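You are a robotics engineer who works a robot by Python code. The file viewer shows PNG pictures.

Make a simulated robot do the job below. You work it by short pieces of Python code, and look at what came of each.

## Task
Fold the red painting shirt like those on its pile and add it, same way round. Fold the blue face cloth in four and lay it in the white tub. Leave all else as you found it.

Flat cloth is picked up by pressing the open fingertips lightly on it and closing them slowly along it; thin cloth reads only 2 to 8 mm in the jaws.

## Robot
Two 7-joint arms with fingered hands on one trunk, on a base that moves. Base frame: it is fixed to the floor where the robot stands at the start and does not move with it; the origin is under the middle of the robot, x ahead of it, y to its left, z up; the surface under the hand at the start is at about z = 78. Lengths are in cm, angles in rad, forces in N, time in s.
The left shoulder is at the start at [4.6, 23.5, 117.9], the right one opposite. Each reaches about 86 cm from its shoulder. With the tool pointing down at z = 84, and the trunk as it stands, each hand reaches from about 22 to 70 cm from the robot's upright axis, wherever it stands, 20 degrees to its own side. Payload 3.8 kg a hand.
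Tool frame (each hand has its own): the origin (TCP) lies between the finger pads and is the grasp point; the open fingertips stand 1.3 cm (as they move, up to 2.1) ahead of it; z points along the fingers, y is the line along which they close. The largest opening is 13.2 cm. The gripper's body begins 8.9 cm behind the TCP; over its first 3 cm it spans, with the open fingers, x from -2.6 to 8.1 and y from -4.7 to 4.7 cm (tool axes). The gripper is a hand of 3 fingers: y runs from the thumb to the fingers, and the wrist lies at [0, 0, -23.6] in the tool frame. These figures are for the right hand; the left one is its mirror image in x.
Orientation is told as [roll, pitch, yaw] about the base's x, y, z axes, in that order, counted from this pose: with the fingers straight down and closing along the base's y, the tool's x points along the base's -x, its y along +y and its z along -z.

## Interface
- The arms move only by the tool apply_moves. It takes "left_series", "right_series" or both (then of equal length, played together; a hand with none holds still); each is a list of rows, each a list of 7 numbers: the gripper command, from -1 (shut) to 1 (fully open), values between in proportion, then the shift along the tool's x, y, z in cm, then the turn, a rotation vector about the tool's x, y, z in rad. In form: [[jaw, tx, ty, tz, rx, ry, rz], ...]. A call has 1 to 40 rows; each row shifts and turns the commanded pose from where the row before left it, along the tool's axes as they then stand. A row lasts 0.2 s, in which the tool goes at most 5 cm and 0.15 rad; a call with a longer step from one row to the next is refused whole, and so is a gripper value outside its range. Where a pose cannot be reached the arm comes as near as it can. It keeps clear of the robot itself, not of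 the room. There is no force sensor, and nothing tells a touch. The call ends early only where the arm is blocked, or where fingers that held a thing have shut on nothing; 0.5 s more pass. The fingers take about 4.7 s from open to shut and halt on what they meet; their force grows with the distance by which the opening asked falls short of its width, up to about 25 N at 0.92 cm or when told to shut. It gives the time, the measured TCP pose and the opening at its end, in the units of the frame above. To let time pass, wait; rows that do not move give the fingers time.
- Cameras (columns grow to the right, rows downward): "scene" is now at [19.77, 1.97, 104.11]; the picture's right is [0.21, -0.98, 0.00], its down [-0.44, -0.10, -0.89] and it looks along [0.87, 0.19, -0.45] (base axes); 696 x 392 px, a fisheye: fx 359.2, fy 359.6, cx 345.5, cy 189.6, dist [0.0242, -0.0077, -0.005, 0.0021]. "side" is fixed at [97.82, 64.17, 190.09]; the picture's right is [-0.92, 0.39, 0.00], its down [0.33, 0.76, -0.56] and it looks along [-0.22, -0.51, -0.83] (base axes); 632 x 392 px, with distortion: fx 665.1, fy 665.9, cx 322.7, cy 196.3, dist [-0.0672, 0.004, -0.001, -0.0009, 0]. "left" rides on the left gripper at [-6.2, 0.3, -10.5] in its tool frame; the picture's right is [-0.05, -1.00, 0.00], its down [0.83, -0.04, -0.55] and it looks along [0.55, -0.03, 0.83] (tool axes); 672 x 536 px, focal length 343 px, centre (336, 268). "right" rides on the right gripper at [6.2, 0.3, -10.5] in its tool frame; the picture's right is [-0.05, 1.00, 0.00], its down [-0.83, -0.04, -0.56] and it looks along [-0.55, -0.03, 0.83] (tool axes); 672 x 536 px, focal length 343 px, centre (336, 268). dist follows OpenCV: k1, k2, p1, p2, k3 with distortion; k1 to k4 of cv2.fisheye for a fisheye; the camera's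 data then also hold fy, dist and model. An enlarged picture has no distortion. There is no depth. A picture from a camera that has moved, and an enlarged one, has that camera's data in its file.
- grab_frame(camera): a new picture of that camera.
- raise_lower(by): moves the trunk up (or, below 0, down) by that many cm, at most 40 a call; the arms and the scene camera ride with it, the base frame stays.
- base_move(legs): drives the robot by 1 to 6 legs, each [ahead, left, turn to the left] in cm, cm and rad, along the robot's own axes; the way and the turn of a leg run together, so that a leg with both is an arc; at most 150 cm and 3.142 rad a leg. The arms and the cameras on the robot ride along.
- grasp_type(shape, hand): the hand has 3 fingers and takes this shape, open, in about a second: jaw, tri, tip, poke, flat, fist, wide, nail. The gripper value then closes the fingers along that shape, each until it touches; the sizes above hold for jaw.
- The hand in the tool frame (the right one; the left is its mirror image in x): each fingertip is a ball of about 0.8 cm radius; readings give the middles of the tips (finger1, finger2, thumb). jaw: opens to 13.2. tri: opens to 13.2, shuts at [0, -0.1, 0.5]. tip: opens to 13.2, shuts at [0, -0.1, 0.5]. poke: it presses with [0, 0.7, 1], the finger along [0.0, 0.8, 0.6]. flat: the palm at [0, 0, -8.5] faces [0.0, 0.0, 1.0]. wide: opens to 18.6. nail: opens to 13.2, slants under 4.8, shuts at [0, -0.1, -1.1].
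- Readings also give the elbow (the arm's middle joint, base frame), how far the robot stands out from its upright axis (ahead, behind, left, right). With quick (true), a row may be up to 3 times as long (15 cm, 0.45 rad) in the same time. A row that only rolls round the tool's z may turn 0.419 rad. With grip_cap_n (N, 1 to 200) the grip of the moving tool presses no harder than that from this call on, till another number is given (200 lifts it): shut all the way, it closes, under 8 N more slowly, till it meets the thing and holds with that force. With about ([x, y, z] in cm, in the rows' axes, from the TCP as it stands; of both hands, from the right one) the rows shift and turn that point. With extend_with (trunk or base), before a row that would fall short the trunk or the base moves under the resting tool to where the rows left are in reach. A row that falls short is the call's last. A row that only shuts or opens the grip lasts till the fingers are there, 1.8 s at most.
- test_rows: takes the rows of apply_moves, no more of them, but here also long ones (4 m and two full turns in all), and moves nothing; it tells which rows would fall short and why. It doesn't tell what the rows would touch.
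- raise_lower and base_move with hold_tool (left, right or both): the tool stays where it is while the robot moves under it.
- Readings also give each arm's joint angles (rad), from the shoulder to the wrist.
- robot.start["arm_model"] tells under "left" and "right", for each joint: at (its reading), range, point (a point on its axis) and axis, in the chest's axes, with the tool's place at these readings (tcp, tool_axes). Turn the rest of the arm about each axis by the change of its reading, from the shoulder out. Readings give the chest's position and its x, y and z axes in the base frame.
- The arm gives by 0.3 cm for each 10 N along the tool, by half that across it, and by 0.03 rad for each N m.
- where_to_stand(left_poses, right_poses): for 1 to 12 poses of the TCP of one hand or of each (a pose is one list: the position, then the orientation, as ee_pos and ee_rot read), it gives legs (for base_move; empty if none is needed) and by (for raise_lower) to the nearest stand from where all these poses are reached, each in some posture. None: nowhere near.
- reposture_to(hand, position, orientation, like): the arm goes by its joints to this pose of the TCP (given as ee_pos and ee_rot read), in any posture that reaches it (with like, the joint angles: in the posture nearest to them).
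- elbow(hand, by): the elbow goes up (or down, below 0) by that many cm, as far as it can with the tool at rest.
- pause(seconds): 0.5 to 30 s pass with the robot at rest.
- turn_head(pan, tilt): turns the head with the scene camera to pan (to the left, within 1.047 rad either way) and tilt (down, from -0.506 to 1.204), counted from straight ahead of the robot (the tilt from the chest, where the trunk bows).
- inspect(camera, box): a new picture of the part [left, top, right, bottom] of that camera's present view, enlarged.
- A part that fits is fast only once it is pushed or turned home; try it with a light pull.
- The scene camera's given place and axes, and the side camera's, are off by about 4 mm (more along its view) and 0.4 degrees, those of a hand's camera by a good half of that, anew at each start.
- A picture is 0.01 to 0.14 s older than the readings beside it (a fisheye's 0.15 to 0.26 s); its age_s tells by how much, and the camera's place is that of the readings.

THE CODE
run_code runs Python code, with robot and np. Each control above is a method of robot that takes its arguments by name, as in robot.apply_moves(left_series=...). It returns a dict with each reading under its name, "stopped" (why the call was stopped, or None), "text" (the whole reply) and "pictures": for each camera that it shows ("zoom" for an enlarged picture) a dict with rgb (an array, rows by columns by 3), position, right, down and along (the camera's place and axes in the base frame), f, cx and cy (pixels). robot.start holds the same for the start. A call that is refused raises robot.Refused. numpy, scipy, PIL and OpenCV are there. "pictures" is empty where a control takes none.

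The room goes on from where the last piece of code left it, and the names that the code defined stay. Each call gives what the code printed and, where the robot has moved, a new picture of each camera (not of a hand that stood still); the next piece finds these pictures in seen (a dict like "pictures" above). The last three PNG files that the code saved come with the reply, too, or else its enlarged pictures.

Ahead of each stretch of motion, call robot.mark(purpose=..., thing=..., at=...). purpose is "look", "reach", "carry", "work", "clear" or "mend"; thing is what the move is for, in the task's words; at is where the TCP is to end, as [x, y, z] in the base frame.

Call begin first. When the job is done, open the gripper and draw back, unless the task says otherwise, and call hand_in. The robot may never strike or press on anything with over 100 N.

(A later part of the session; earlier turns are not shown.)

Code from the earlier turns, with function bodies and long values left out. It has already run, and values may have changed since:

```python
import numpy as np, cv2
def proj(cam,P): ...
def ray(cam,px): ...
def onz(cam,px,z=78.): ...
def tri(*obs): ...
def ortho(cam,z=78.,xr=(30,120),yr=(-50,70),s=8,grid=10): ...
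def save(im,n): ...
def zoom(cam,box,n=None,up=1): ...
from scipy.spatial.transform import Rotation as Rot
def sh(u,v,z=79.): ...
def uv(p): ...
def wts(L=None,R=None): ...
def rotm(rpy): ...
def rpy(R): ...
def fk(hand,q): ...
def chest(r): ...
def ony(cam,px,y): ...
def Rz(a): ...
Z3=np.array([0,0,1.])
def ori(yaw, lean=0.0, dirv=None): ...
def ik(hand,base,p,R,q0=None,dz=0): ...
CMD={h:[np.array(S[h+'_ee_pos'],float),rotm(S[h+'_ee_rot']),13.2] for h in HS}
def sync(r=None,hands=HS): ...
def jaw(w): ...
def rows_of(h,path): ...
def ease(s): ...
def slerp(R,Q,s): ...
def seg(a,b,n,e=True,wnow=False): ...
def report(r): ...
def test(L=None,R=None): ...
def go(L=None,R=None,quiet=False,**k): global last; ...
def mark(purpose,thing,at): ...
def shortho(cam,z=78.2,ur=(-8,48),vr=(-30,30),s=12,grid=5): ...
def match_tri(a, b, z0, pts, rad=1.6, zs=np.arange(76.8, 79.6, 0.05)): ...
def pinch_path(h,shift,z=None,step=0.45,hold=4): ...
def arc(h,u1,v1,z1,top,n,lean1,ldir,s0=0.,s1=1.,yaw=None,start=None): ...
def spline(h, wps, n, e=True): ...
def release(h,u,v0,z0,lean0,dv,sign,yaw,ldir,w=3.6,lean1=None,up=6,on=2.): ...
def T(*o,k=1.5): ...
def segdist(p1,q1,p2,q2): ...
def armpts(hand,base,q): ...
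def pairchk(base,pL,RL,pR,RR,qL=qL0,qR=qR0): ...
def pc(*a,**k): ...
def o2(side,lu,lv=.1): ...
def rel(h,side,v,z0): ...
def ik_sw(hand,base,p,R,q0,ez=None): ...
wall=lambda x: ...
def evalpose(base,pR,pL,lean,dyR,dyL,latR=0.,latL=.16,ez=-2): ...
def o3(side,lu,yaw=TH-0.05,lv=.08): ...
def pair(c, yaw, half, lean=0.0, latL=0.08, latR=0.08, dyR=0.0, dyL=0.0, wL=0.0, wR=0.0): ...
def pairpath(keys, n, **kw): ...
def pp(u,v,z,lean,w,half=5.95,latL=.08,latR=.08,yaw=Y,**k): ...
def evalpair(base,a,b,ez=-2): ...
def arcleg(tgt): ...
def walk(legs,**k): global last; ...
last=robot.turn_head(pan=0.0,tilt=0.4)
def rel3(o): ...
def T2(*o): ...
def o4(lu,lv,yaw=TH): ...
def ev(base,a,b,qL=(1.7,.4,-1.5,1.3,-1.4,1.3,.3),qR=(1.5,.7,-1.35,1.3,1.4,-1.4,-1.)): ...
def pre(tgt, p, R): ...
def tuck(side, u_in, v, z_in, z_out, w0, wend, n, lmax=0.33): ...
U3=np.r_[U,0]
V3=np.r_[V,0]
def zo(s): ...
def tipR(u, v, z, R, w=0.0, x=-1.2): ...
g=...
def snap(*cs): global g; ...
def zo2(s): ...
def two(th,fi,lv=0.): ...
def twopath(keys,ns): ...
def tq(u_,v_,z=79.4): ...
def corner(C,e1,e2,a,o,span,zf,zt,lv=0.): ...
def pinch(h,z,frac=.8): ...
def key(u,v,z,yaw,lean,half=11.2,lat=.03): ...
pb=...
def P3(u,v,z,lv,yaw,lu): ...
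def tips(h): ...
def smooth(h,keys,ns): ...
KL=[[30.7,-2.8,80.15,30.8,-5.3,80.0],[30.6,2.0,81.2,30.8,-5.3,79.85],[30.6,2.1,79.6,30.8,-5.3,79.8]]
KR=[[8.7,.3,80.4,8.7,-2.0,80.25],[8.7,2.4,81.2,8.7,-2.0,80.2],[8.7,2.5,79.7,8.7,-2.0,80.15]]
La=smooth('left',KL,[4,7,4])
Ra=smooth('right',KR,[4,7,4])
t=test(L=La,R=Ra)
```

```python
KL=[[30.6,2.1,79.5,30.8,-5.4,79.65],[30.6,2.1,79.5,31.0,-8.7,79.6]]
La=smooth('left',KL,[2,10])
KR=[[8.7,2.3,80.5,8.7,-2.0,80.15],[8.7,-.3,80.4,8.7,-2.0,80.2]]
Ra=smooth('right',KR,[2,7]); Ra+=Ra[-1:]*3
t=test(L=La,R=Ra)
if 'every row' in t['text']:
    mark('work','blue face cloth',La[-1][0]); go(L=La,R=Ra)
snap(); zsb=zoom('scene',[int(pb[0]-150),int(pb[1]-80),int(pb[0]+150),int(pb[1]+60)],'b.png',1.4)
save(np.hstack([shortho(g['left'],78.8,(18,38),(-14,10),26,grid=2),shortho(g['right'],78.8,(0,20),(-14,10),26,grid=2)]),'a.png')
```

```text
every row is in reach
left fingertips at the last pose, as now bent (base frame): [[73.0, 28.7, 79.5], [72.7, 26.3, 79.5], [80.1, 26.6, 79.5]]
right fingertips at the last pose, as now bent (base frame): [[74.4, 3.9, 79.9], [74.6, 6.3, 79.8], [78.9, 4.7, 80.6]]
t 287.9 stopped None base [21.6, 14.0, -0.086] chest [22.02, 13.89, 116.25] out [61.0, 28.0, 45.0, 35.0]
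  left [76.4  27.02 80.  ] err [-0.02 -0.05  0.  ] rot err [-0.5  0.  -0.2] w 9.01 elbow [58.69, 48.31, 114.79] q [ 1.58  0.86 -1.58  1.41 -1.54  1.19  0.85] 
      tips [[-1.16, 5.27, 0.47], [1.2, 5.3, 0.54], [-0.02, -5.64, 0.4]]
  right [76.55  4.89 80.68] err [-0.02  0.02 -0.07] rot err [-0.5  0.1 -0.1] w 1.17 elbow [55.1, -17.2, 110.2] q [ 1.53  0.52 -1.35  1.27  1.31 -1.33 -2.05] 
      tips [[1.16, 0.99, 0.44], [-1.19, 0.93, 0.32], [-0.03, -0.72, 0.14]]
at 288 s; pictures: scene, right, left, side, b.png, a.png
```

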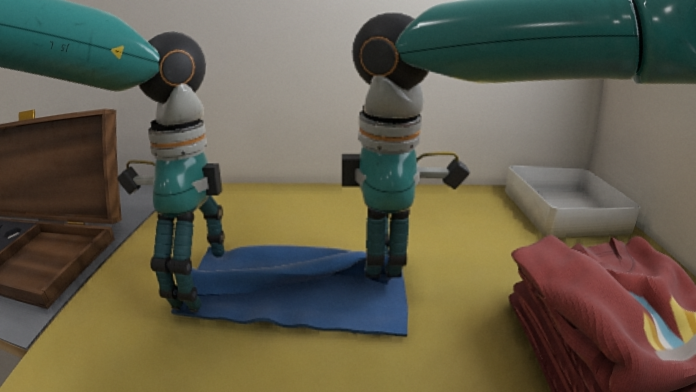

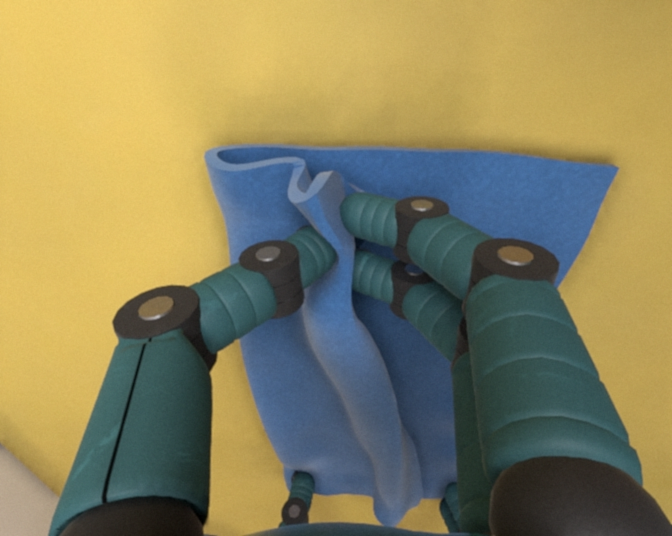

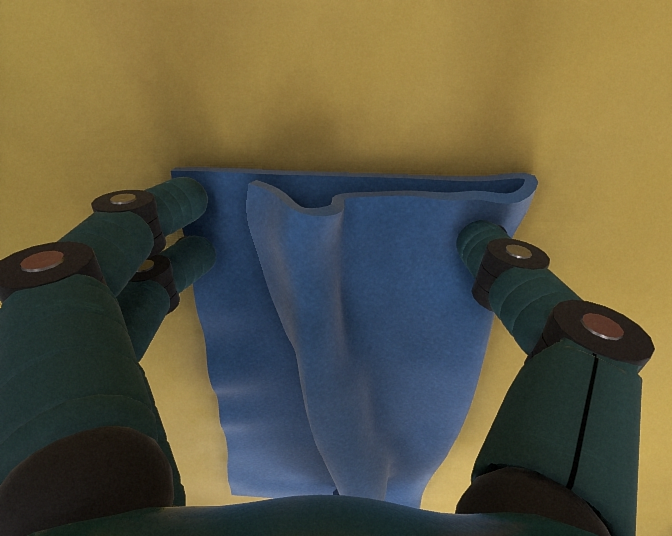

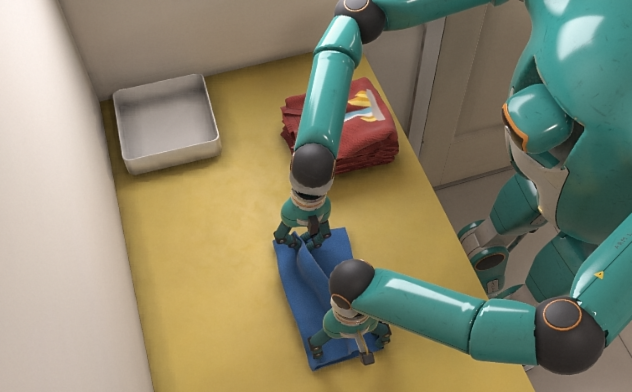

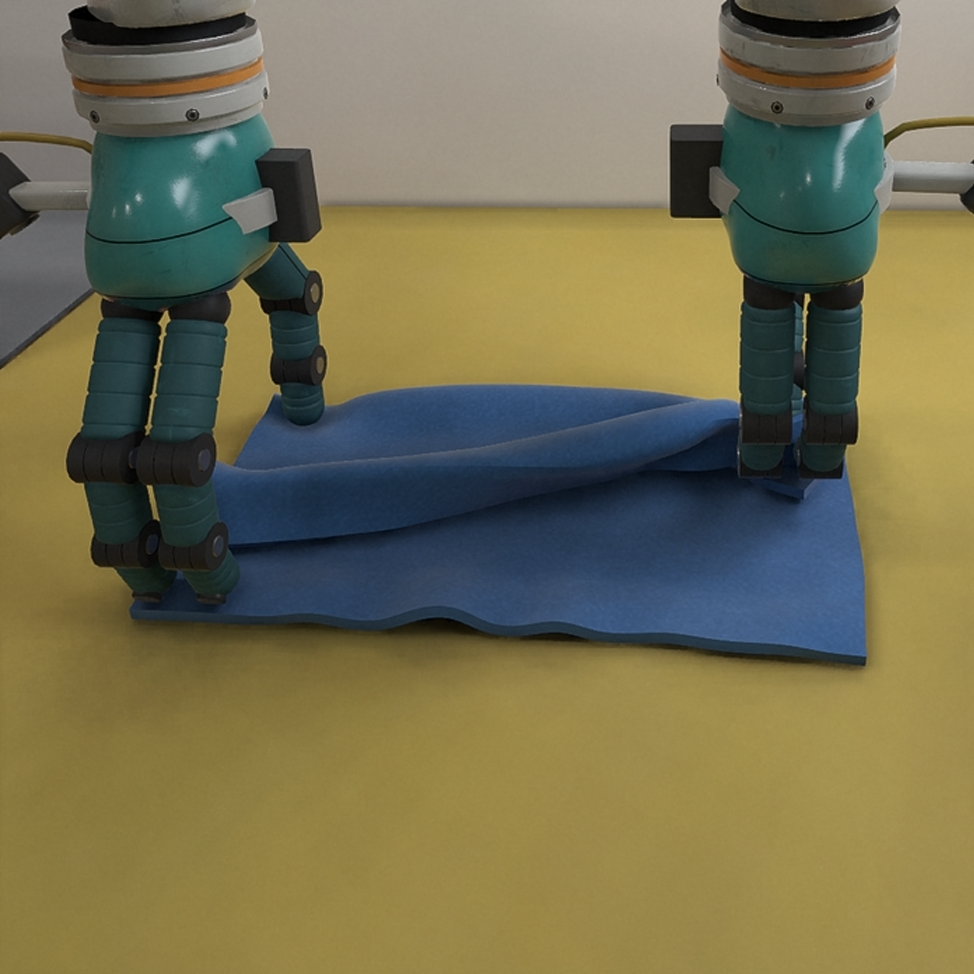

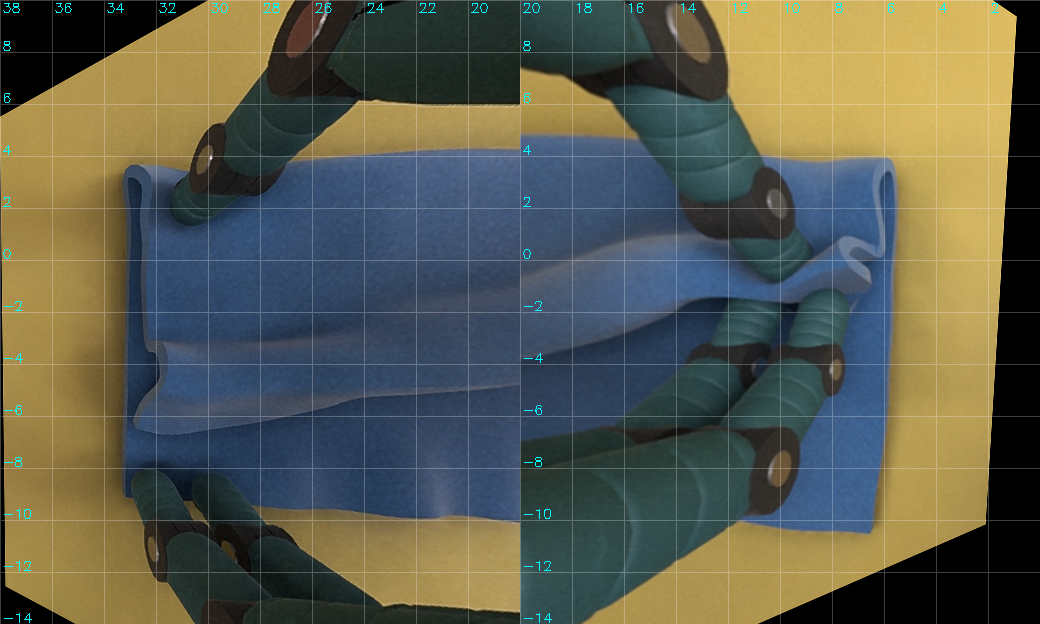

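```python
Ra=spline('right',[P3(8.8,-2.2,83.2,.1,.05,-.03),P3(8.9,-4.8,85,.22,.08,-.03),P3(8.9,-4.6,83.3,.22,.08,-.03),P3(8.9,-3.8,81.8,.18,.08,-.03),P3(8.9,-3.8,80.7,.05,.05,-.03)],18)
KL=[[30.6,2.1,79.4,31.0,-8.2,81.2],[30.6,2.1,79.35,30.9,-5.2,81.6],[30.6,2.1,79.3,30.9,-5.2,79.45]]
La=[tuple(CMD['left'])]*4+smooth('left',KL,[3,7,4])
t=test(L=La,R=Ra)
if 'every row' in t['text']:
    mark('mend','blue face cloth',Ra[-1][0]); go(L=La,R=Ra)
snap(); zsb=zoom('scene',[int(pb[0]-150),int(pb[1]-80),int(pb[0]+150),int(pb[1]+60)],'b.png',1.4)
save(np.hstack([shortho(g['left'],78.8,(18,38),(-14,10),26,grid=2),shortho(g['right'],78.8,(0,20),(-14,10),26,grid=2)]),'a.png')
```

```text
every row is in reach
left fingertips at the last pose, as now bent (base frame): [[73.0, 28.7, 79.4], [72.7, 26.3, 79.4], [83.7, 26.1, 79.3]]
right fingertips at the last pose, as now bent (base frame): [[72.9, 4.2, 80.3], [73.1, 6.6, 80.4], [74.7, 5.3, 80.5]]
t 292.0 stopped None base [21.6, 14.0, -0.086] chest [21.97, 13.89, 116.24] out [62.0, 28.0, 44.0, 34.0]
  left [78.08 26.79 79.97] err [-0.09 -0.08  0.15] rot err [-0.  -0.3 -0.2] w 5.5 elbow [59.2, 46.9, 114.4] q [ 1.58  0.81 -1.58  1.3  -1.51  1.21  0.78] 
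      tips [[-1.25, 3.5, 0.49], [1.24, 3.48, 0.51], [-0.04, -3.63, 0.45]]
  right [73.94  5.33 80.65] err [-0.06  0.03 -0.05] rot err [-0.2  0.3  0.5] w 1.01 elbow [55.11, -16.81, 109.81] q [ 1.52  0.51 -1.32  1.2   1.46 -1.4  -2.2 ] 
      tips [[1.16, 0.99, 0.44], [-1.11, 0.89, 0.41], [-0.03, -0.72, 0.14]]
at 292 s; pictures: scene, right, left, side, b.png, a.png
```

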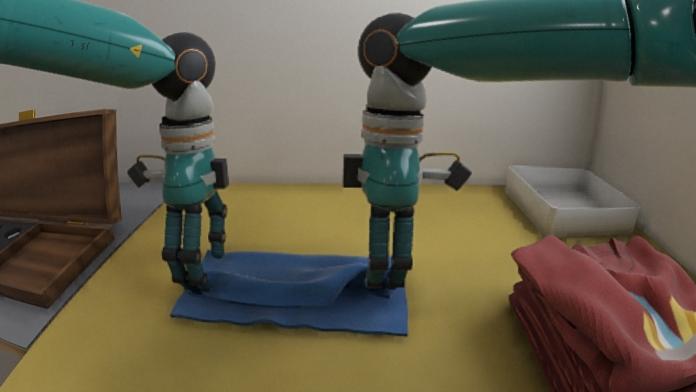

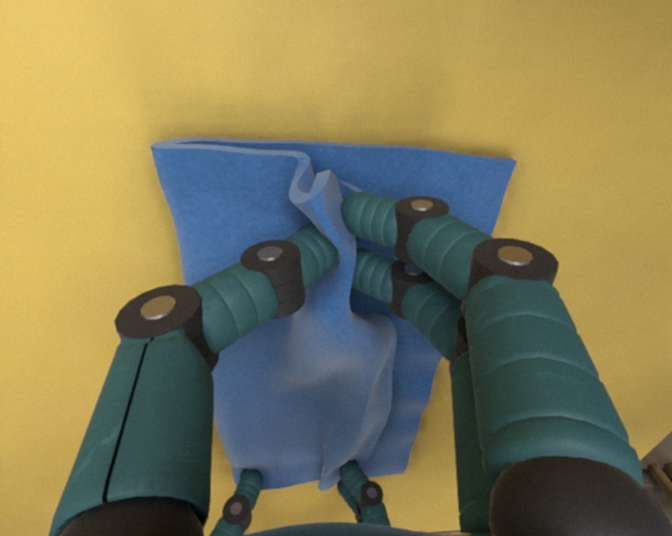

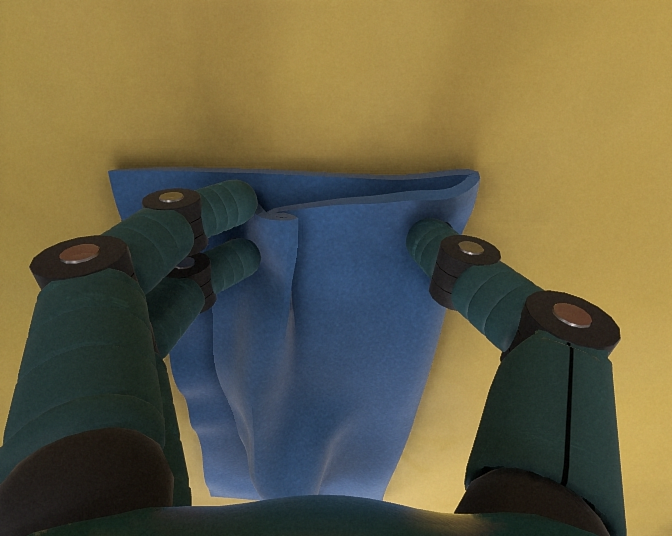

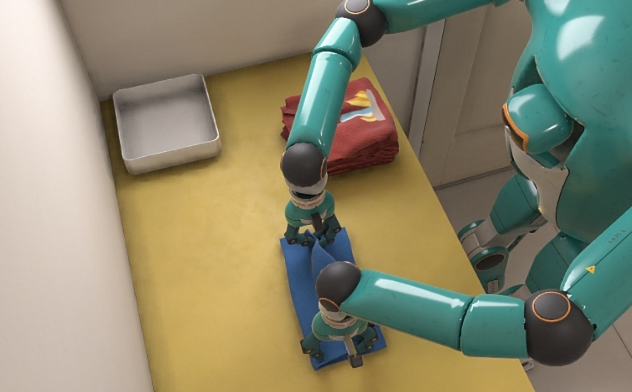

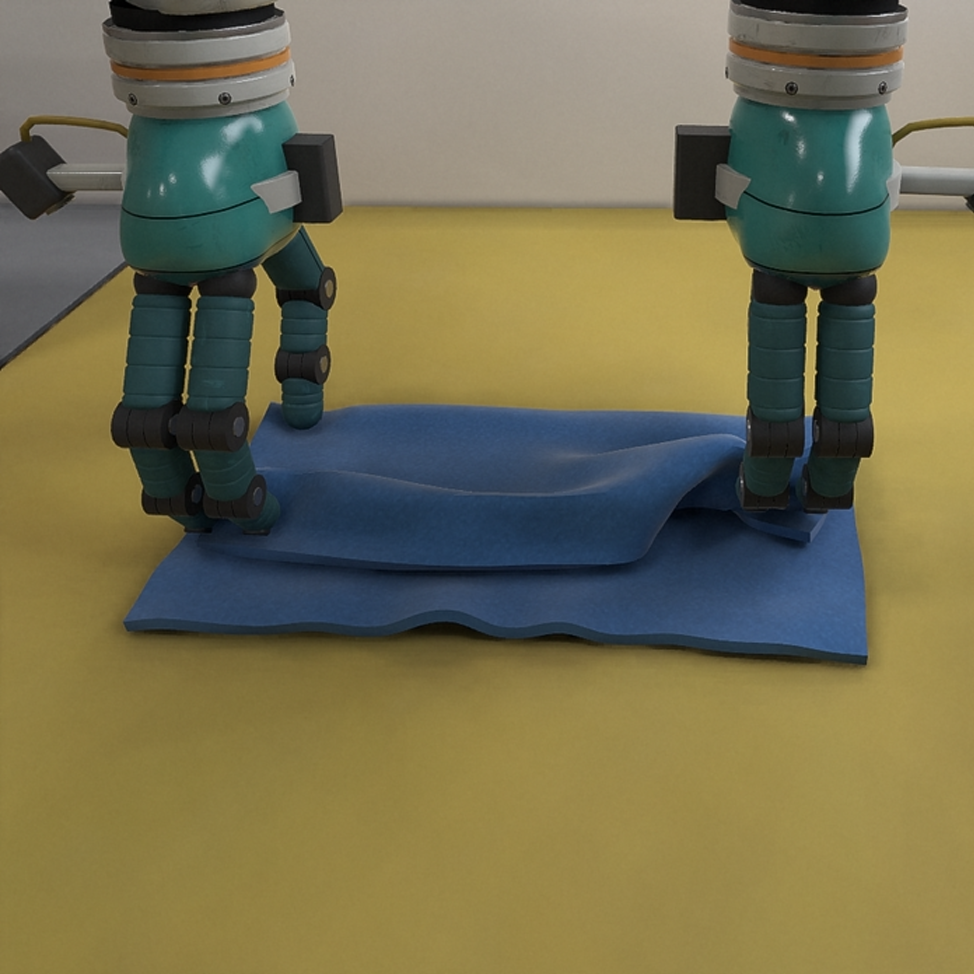

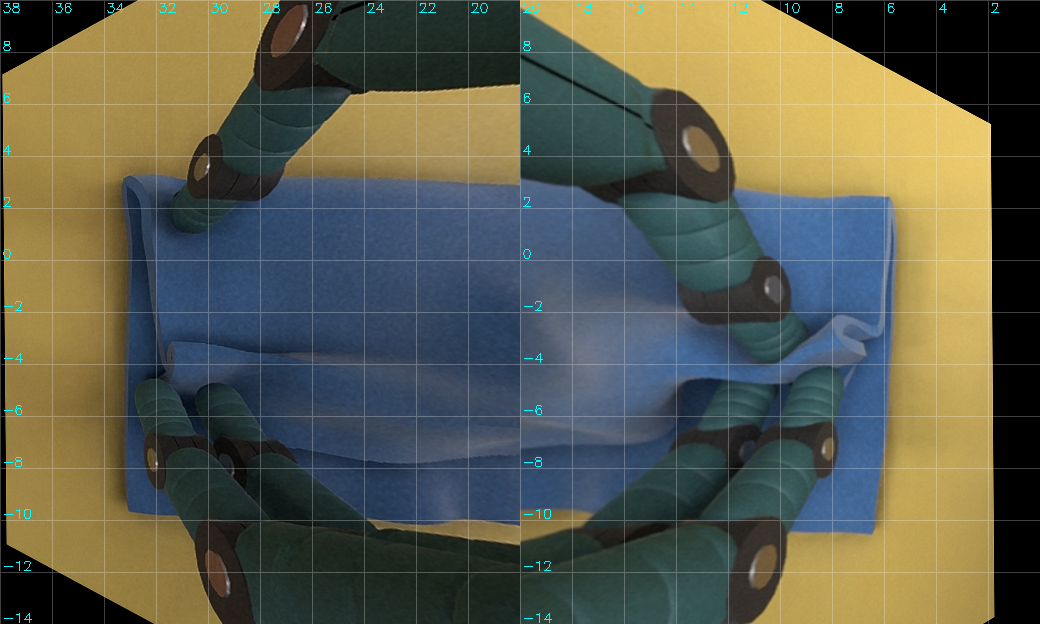

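```python
KL=[[30.6,2.1,79.3,30.9,-5.2,79.4],[30.6,2.1,79.3,31.5,-8.7,79.35]]
KR=[[8.9,-2.9,79.55,8.9,-4.65,79.65],[8.9,-2.7,79.45,8.9,-5.8,79.5],[8.9,-2.7,79.45,8.8,-9.0,79.45]]
La=smooth('left',KL,[4,10]); Ra=smooth('right',KR,[3,3,8])
t=test(L=La,R=Ra)
if 'every row' in t['text']:
    mark('work','blue face cloth',Ra[-1][0]); go(L=La,R=Ra)
snap(); zsb=zoom('scene',[int(pb[0]-150),int(pb[1]-80),int(pb[0]+150),int(pb[1]+60)],'b.png',1.4)
save(np.hstack([shortho(g['left'],78.8,(18,38),(-14,10),26,grid=2),shortho(g['right'],78.8,(0,20),(-14,10),26,grid=2)]),'a.png')
```

```text
every row is in reach
left fingertips at the last pose, as now bent (base frame): [[73.2, 29.1, 79.3], [72.7, 26.7, 79.3], [80.0, 26.7, 79.3]]
right fingertips at the last pose, as now bent (base frame): [[70.9, 4.3, 79.4], [71.2, 6.7, 79.4], [72.7, 5.4, 79.7]]
t 295.3 stopped None base [21.6, 14.0, -0.086] chest [21.96, 13.88, 116.28] out [61.0, 28.0, 45.0, 36.0]
  left [76.37 27.29 79.89] err [-0.07 -0.03  0.12] rot err [-0.  -0.2  0. ] w 9.13 elbow [58.71, 48.29, 115.31] q [ 1.59  0.86 -1.62  1.42 -1.53  1.16  0.81] 
      tips [[-1.23, 5.27, 0.51], [1.19, 5.41, 0.54], [0.06, -5.59, 0.4]]
  right [71.97  5.44 79.87] err [ 0.02  0.01 -0.03] rot err [-0.  -0.4 -0.5] w 4.84 elbow [54.6, -18.2, 109.49] q [ 1.5   0.55 -1.35  1.36  1.38 -1.38 -2.03] 
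      tips [[1.21, 2.87, 0.53], [-1.15, 2.91, 0.5], [0.03, -3.58, 0.37]]
at 296 s; pictures: scene, right, left, side, b.png, a.png
```

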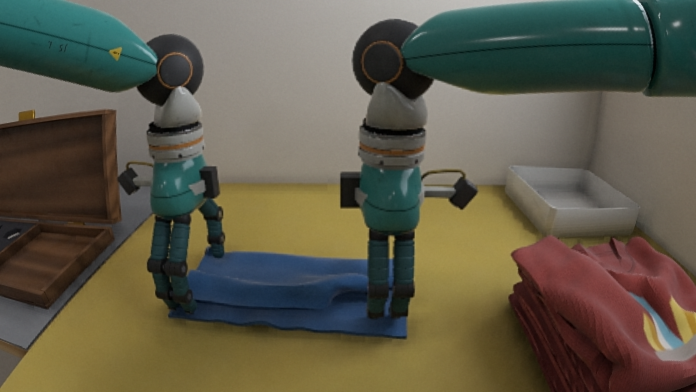

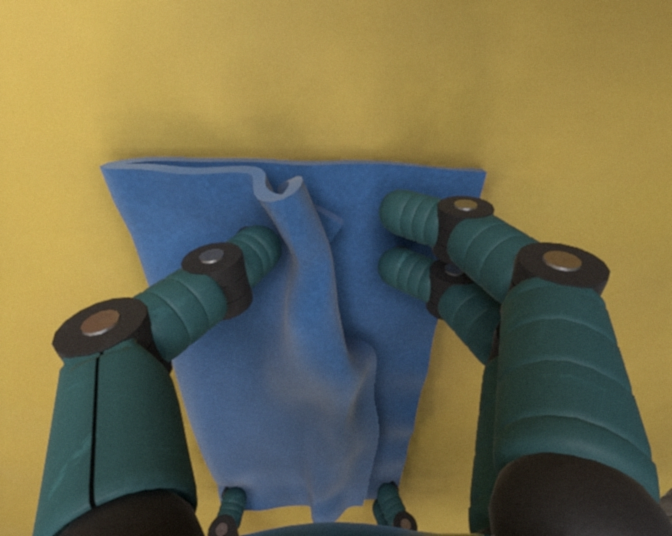

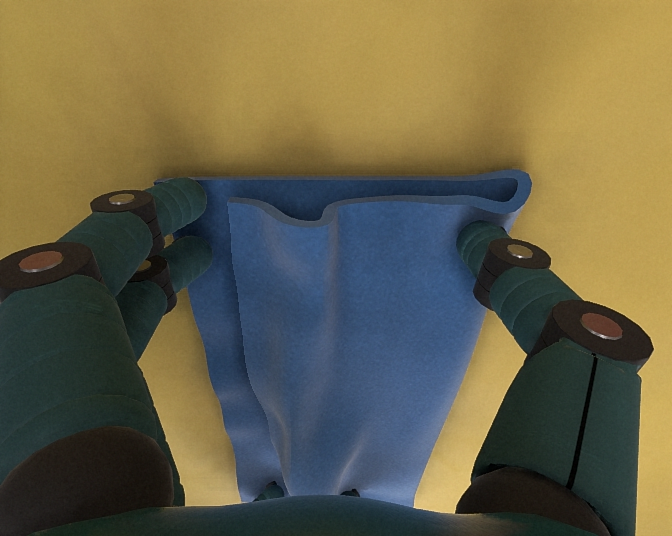

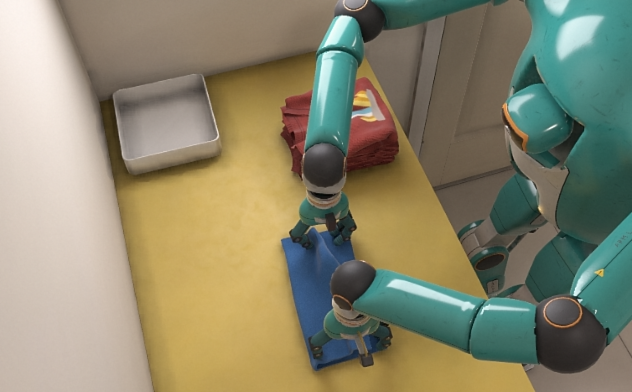

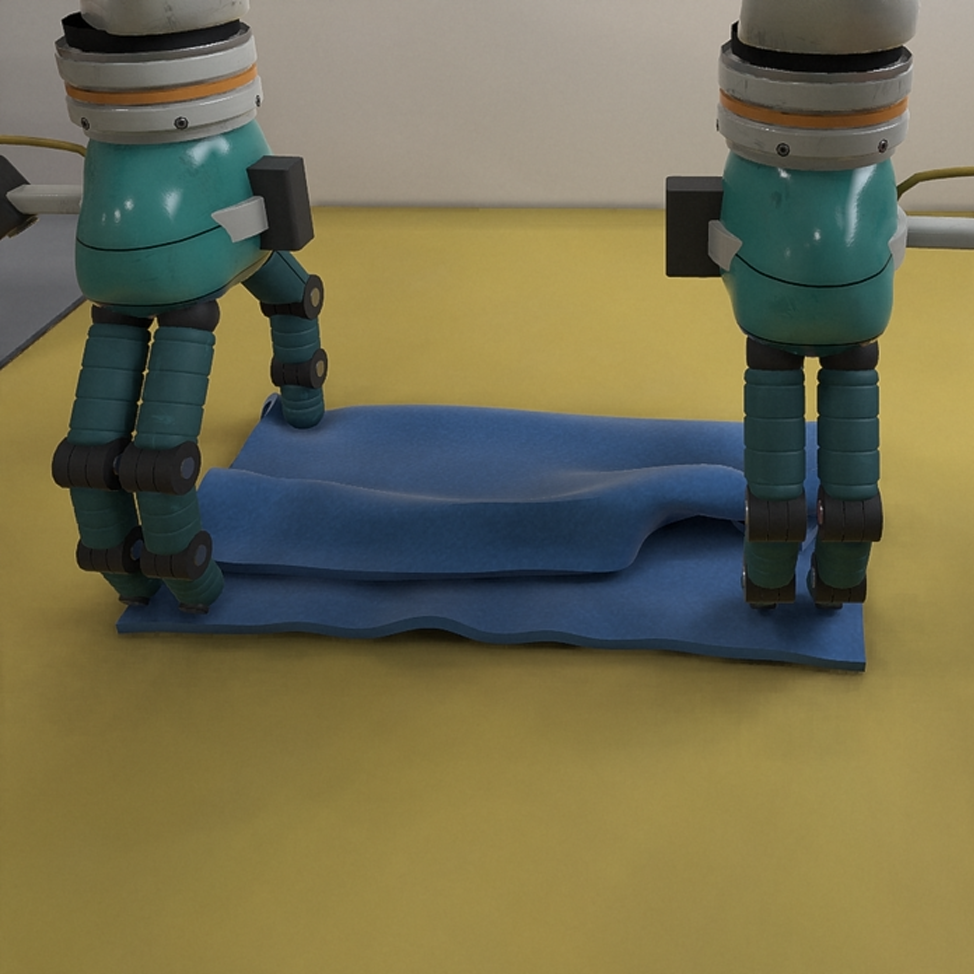

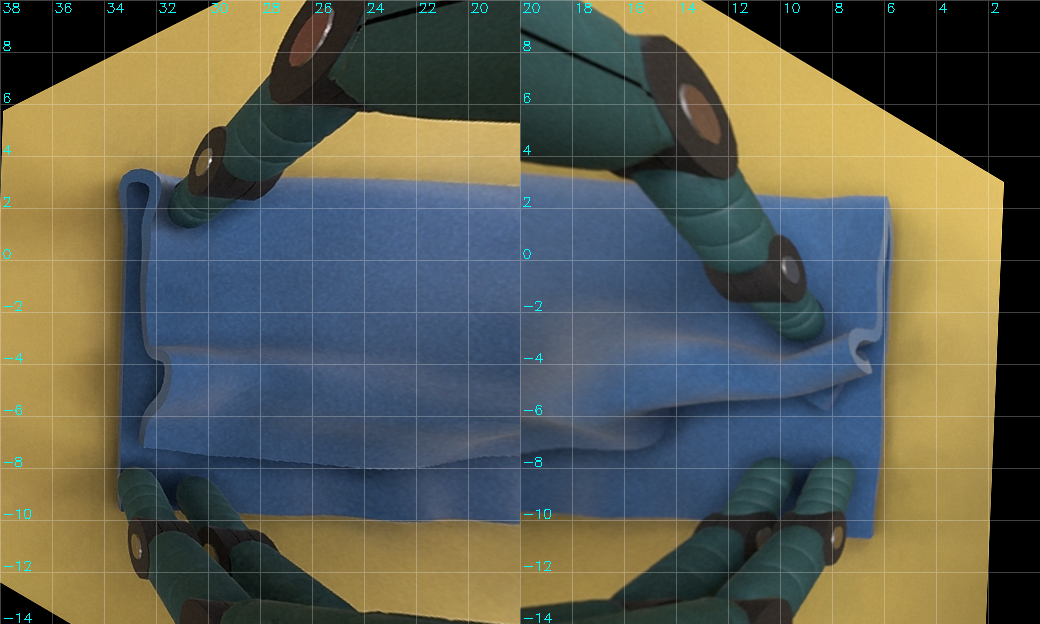

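```python
fL=[30.8,4.75,78.95,30.9,1.25,79.4]; fR=[8.3,3.95,78.85,8.4,.45,79.3]
aL=two(fL[:3],fL[3:]); aR=two(fR[:3],fR[3:])
pL,RL_,wL=CMD['left']; pR,RR_,wR=CMD['right']
La=spline('left',[(pL+Z3*2.8+V3*.3,RL_,wL-1),(aL[0]+Z3*3.2-V3*1.5,aL[1],3.0),(aL[0]+Z3*1.6,aL[1],aL[2]),aL],15)
Ra=spline('right',[(pR+Z3*3.6,RR_,wR),(aR[0]+Z3*3.8-V3*1.5,aR[1],2.5),(aR[0]+Z3*1.6,aR[1],aR[2]),aR],15)
t=test(L=La,R=Ra)
if 'every row' in t['text']:
    mark('reach','blue face cloth',Ra[-1][0]); go(L=La,R=Ra)
```

```text
every row is in reach
left fingertips at the last pose, as now bent (base frame): [[77.6, 28.3, 79.8], [77.2, 26.0, 79.8], [88.1, 25.9, 78.5]]
right fingertips at the last pose, as now bent (base frame): [[76.8, 3.4, 79.4], [77.0, 5.8, 79.4], [83.3, 3.8, 78.5]]
t 299.8 stopped None base [21.6, 14.0, -0.086] chest [21.93, 13.9, 116.3] out [68.0, 28.0, 36.0, 31.0]
  left [82.64 26.57 79.8 ] err [-0.12  0.01  0.18] rot err [0.  0.3 0.2] w 1.76 elbow [60.28, 39.18, 112.0] q [ 1.59  0.56 -1.56  0.73 -1.35  1.37  0.44] 
      tips [[-1.27, 1.73, 0.49], [1.21, 1.72, 0.46], [-0.06, -1.73, 0.38]]
  right [80.01  4.21 79.66] err [ 0.03 -0.01  0.14] rot err [-0.3 -0.   0.1] w 1.68 elbow [55.29, -5.19, 109.69] q [ 1.6   0.16 -1.26  0.35  1.51 -1.47 -2.62] 
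      tips [[1.17, 1.63, 0.51], [-1.21, 1.59, 0.51], [-0.02, -1.79, 0.4]]
at 300 s; pictures: scene, right, left, side
```

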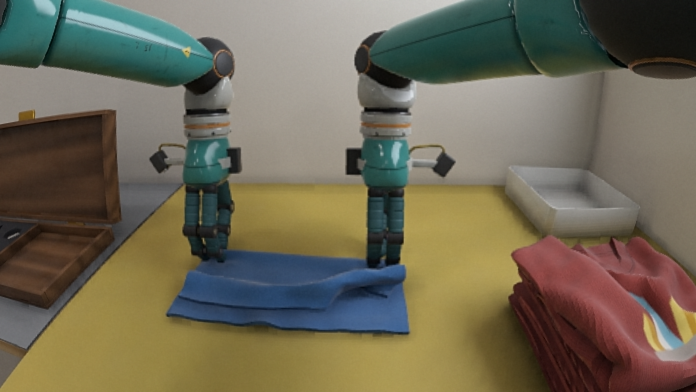

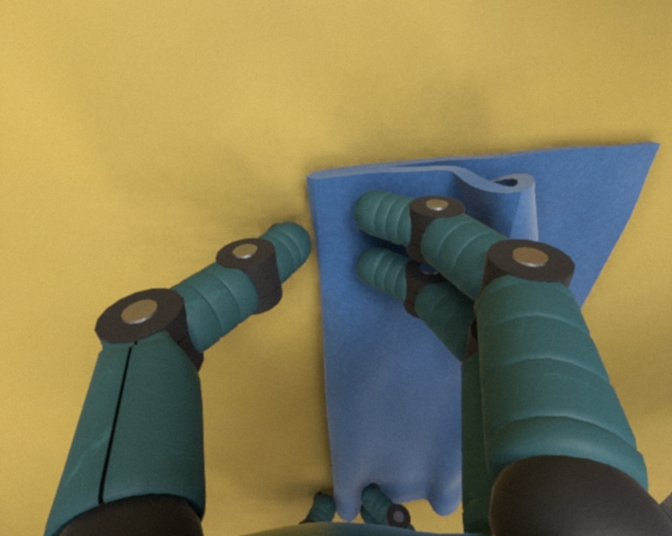

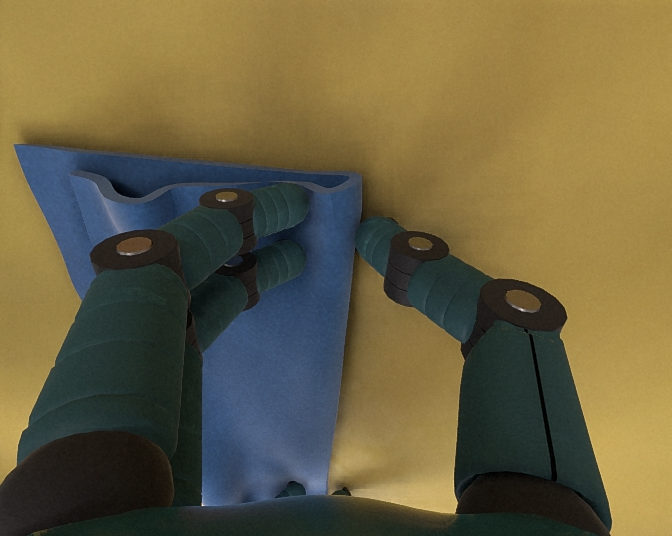

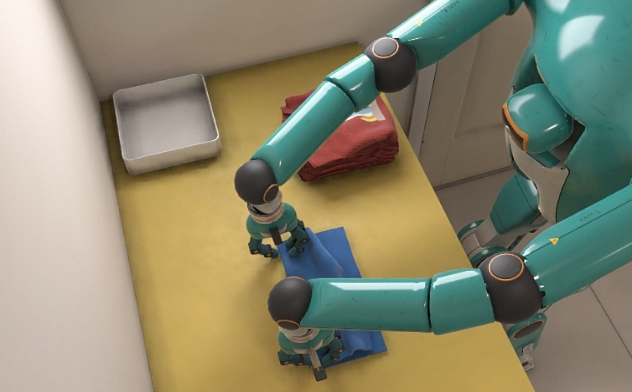

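```python
def pinchf(h,frac=.8,dz=0.):
    p,R,w=CMD[h]; s=R[:,1]*w/2*frac; s[2]=0
    return pinch_path(h,s,p[2]+dz,step=.3,hold=3)
La=pinchf('left'); Ra=pinchf('right')
mark('work','blue face cloth',Ra[-1][0]); go(L=La,R=Ra)
```

```text
t 302.2 stopped None base [21.6, 14.0, -0.086] chest [21.96, 13.9, 116.28] out [67.0, 28.0, 37.0, 31.0]
  left [82.06 26.63 79.81] err [ 0.02 -0.01  0.19] rot err [ 0.  0. -0.] w 0.97 elbow [60.29, 40.3, 112.4] q [ 1.59  0.59 -1.56  0.81 -1.36  1.36  0.48] 
      tips [[-1.22, 0.79, 0.33], [1.16, 0.79, 0.31], [0.04, -0.73, -0.02]]
  right [79.3   4.33 79.56] err [0.04 0.03 0.04] rot err [-0.3  0.2  0.2] w 0.23 elbow [55.62, -7.61, 109.39] q [ 1.58  0.23 -1.26  0.51  1.5  -1.47 -2.53] 
      tips [[1.21, 0.28, 0.23], [-1.17, 0.29, 0.21], [0.0, -0.07, -0.1]]
at 302 s; pictures: scene, right, left, side
```

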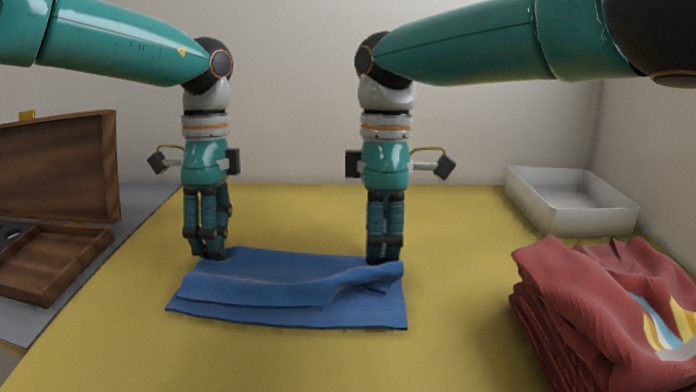

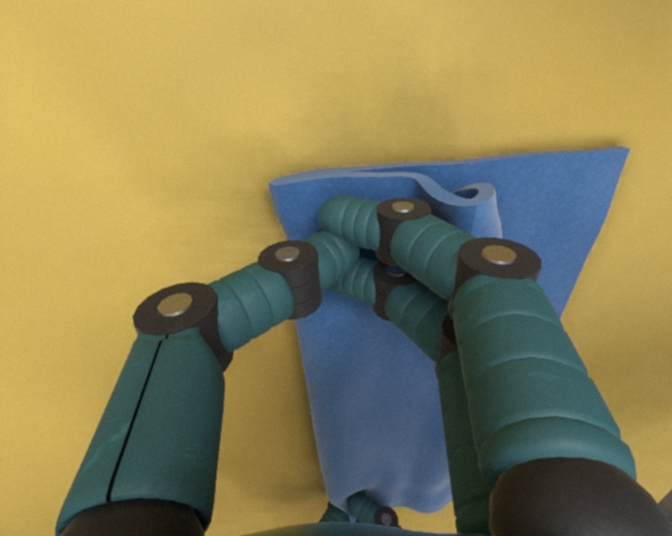

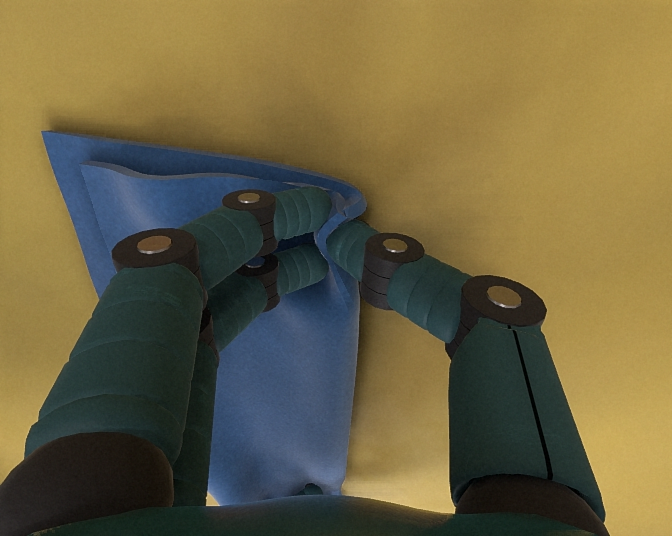

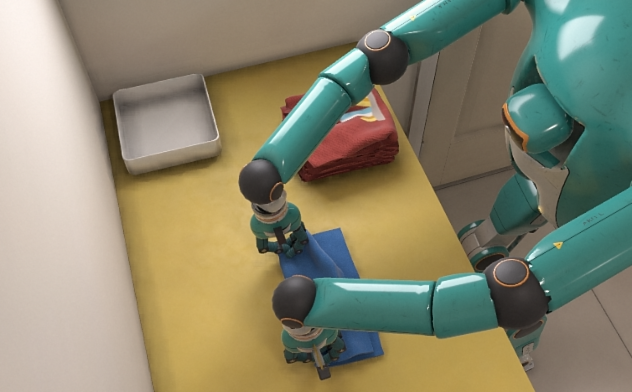

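```python
f1=uv(onz(seen['right'],(271,184),78.6)); f2=uv(onz(seen['right'],(298,325),78.6)); print(f1,f2)
vf=float(np.interp(8.4,[f1[0],f2[0]],[f1[1],f2[1]])); print(vf)
aR=two((8.4,vf+1.5,78.42),(8.5,vf-2.6,79.25))
p,R,w=CMD['right']
Ra=spline('right',[(p+Z3*.9,R,.6),(aR[0]+Z3*1.3,aR[1],aR[2]),(aR[0]+Z3*1.2,aR[1],aR[2])],7)
Ra+=seg(Ra[-1],aR,3)
t=test(R=Ra)
if 'every row' in t['text']:
    mark('mend','blue face cloth',Ra[-1][0]); go(R=Ra)
```

```text
[6.1  3.55] [12.6   3.55]
3.5515524746090983
right hand would fall short: row 5, 6, 8 (row 5: the arm is stretched; short by 0.6 cm and 0.017 rad; the last pose is in reach with the trunk moved by -15.0 cm; with extend_with the robot looks for a place from which the rows are in reach)
right fingertips at the last pose, as now bent (base frame): [[80.4, 3.1, 79.1], [80.7, 5.5, 79.1], [80.9, 4.2, 79.4]]
at 302 s; pictures: scene, side
```

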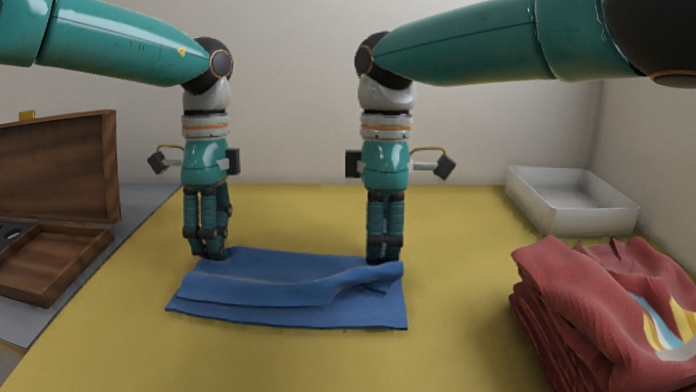

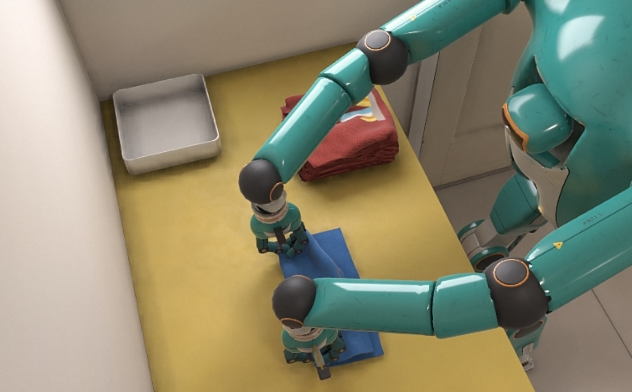

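```python
aR=two((8.4,vf+1.25,78.47),(8.5,vf-2.9,79.2))
Rl=Rot.from_rotvec(np.cross(Z3,-U3)*.05).as_matrix()@aR[1]; aR=(aR[0],Rl,aR[2])
p,R,w=CMD['right']
Ra=spline('right',[(p+Z3*.9,R,.6),(aR[0]+Z3*1.3,aR[1],aR[2]),(aR[0]+Z3*1.2,aR[1],aR[2])],7)
Ra+=seg(Ra[-1],aR,3)
t=test(R=Ra)
if 'every row' in t['text']:
    mark('mend','blue face cloth',Ra[-1][0]); go(R=Ra)
```

```text
right hand would fall short: row 9 (row 9: the arm is stretched; short by 0.6 cm and 0.0 rad; the last pose is in reach with the trunk moved by -10.0 cm; with extend_with the robot looks for a place from which the rows are in reach)
right fingertips at the last pose, as now bent (base frame): [[80.1, 3.1, 79.0], [80.4, 5.5, 79.2], [80.6, 4.3, 79.3]]
at 302 s; pictures: scene, side
```

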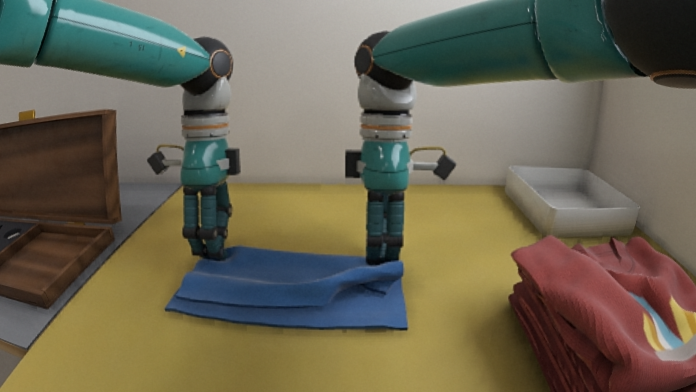

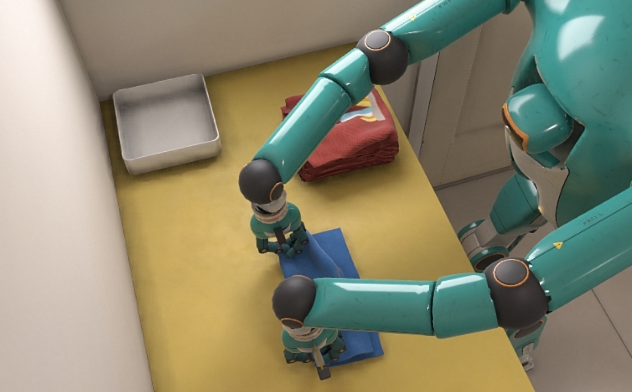

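```python
p,R,w=CMD['left']; La=seg((p,R,w),(p-V3*2.2+Z3*.25,R,w),5)
p,R,w=CMD['right']; Ra=seg((p,R,w),(p-V3*2.2-Z3*.1,R,w),5)
mark('mend','blue face cloth',Ra[-1][0]); go(L=La,R=Ra,quiet=True)
snap(); save(shortho(g['right'],78.6,(0,20),(-14,10),26,grid=2),'a.png')
```

```text
at 304 s; pictures: scene, right, left, side, a.png
```

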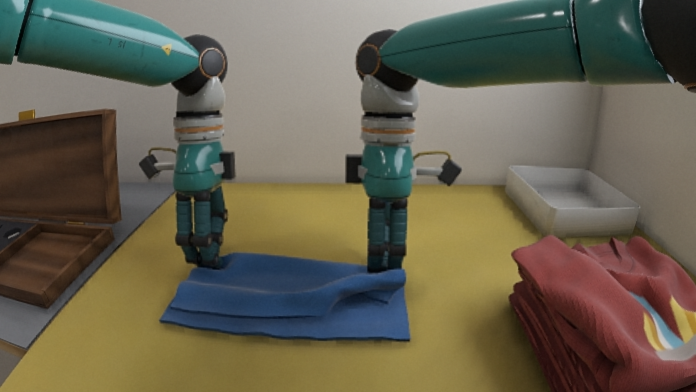

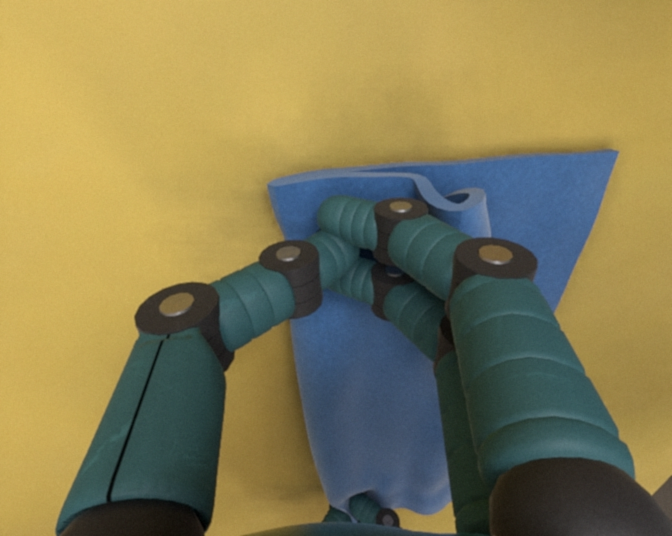

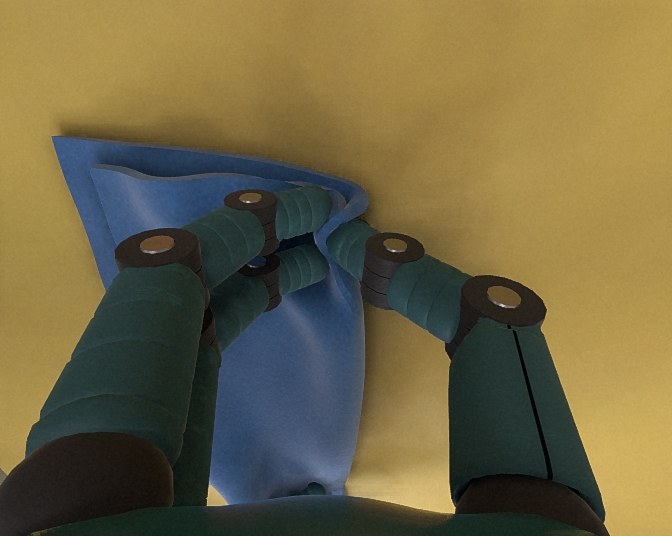

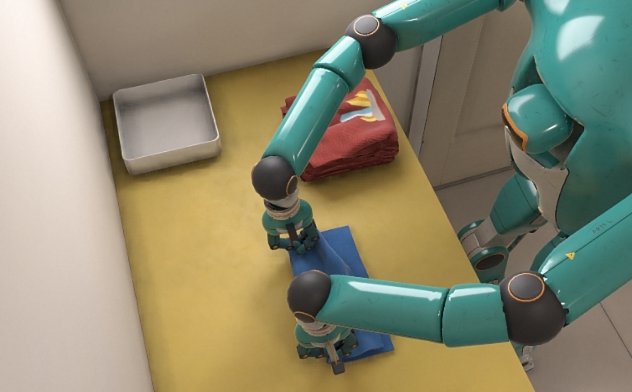

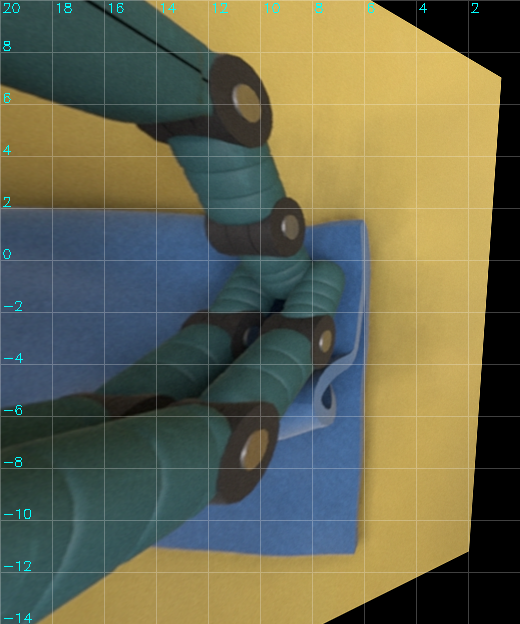

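```python
vf=1.5
aR=two((8.4,vf+1.4,78.42),(8.5,vf-2.6,79.25))
p,R,w=CMD['right']
Ra=spline('right',[(p+Z3*1.0,R,.6),(aR[0]+Z3*1.3,aR[1],aR[2]),(aR[0]+Z3*1.2,aR[1],aR[2])],7)
Ra+=seg(Ra[-1],aR,3)
t=test(R=Ra)
if 'every row' in t['text']:
    mark('mend','blue face cloth',Ra[-1][0]); go(R=Ra)
    snap(); save(g['right']['rgb'],'a.png')
    if .05<last['right_ee_pos'][2]-aR[0][2]<.45:
        go(R=pinchf('right'))
```

```text
right hand would fall short: row 9 (row 9: the arm is stretched; short by 0.6 cm and 0.0 rad; the last pose is in reach with the trunk moved by -10.0 cm; with extend_with the robot looks for a place from which the rows are in reach)
right fingertips at the last pose, as now bent (base frame): [[78.3, 3.3, 79.1], [78.7, 5.6, 79.1], [78.8, 4.4, 79.4]]
at 304 s; pictures: scene, side
```

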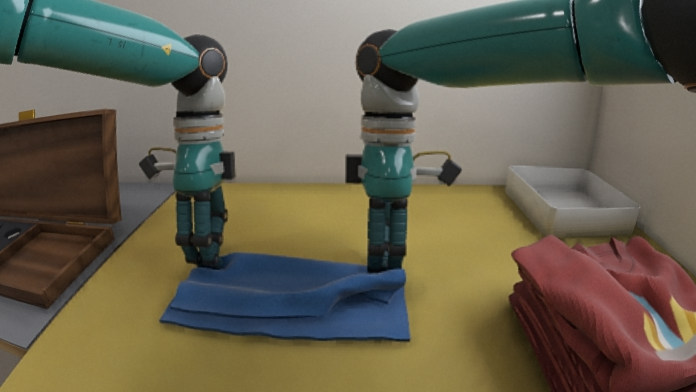

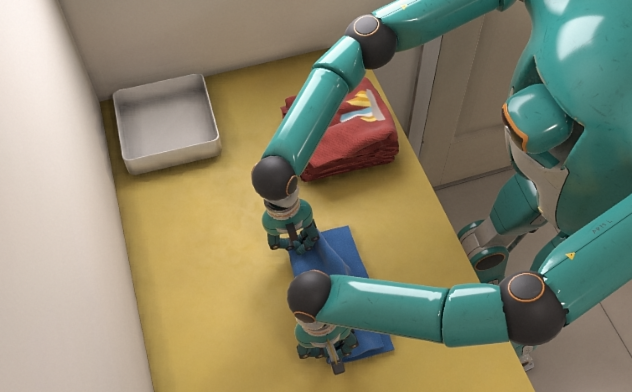

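```python
aR=two((8.4,vf+1.25,78.45),(8.5,vf-2.85,79.2))
Rl=Rot.from_rotvec(np.cross(Z3,-U3)*.04).as_matrix()@aR[1]; aR=(aR[0],Rl,aR[2])
p,R,w=CMD['right']
Ra=spline('right',[(p+Z3*1.0,R,.6),(aR[0]+Z3*1.3,aR[1],aR[2]),(aR[0]+Z3*1.2,aR[1],aR[2])],7)
Ra+=seg(Ra[-1],aR,4,e=False)
t=test(R=Ra)
if 'every row' in t['text']:
    mark('mend','blue face cloth',Ra[-1][0]); go(R=Ra)
    snap(); save(g['right']['rgb'],'a.png')
    if .05<last['right_ee_pos'][2]-aR[0][2]<.45:
        go(R=pinchf('right'))
```

```text
every row is in reach
right fingertips at the last pose, as now bent (base frame): [[78.1, 3.3, 79.1], [78.5, 5.7, 79.2], [78.6, 4.4, 79.4]]
t 306.0 stopped None base [21.6, 14.0, -0.086] chest [21.88, 13.91, 116.27] out [67.0, 28.0, 40.0, 31.0]
  left [79.73 26.79 79.9 ] err [-0.11 -0.05  0.03] rot err [ 0.   0.1 -0. ] w 0.86 elbow [59.99, 42.99, 113.18] q [ 1.59  0.68 -1.57  1.01 -1.38  1.33  0.59] 
      tips [[-1.12, 0.82, 0.43], [1.13, 0.82, 0.42], [-0.04, -0.7, 0.1]]
  right [78.79  4.47 79.88] err [0.27 0.02 0.61] rot err [-0.1 -1.1 -0.3] w 2.5 elbow [55.59, -7.59, 109.5] q [ 1.58  0.23 -1.26  0.48  1.57 -1.49 -2.57] 
      tips [[1.27, 1.94, 0.51], [-1.26, 2.04, 0.43], [0.01, -1.88, 0.26]]
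at 306 s; pictures: scene, right, side, a.png
```

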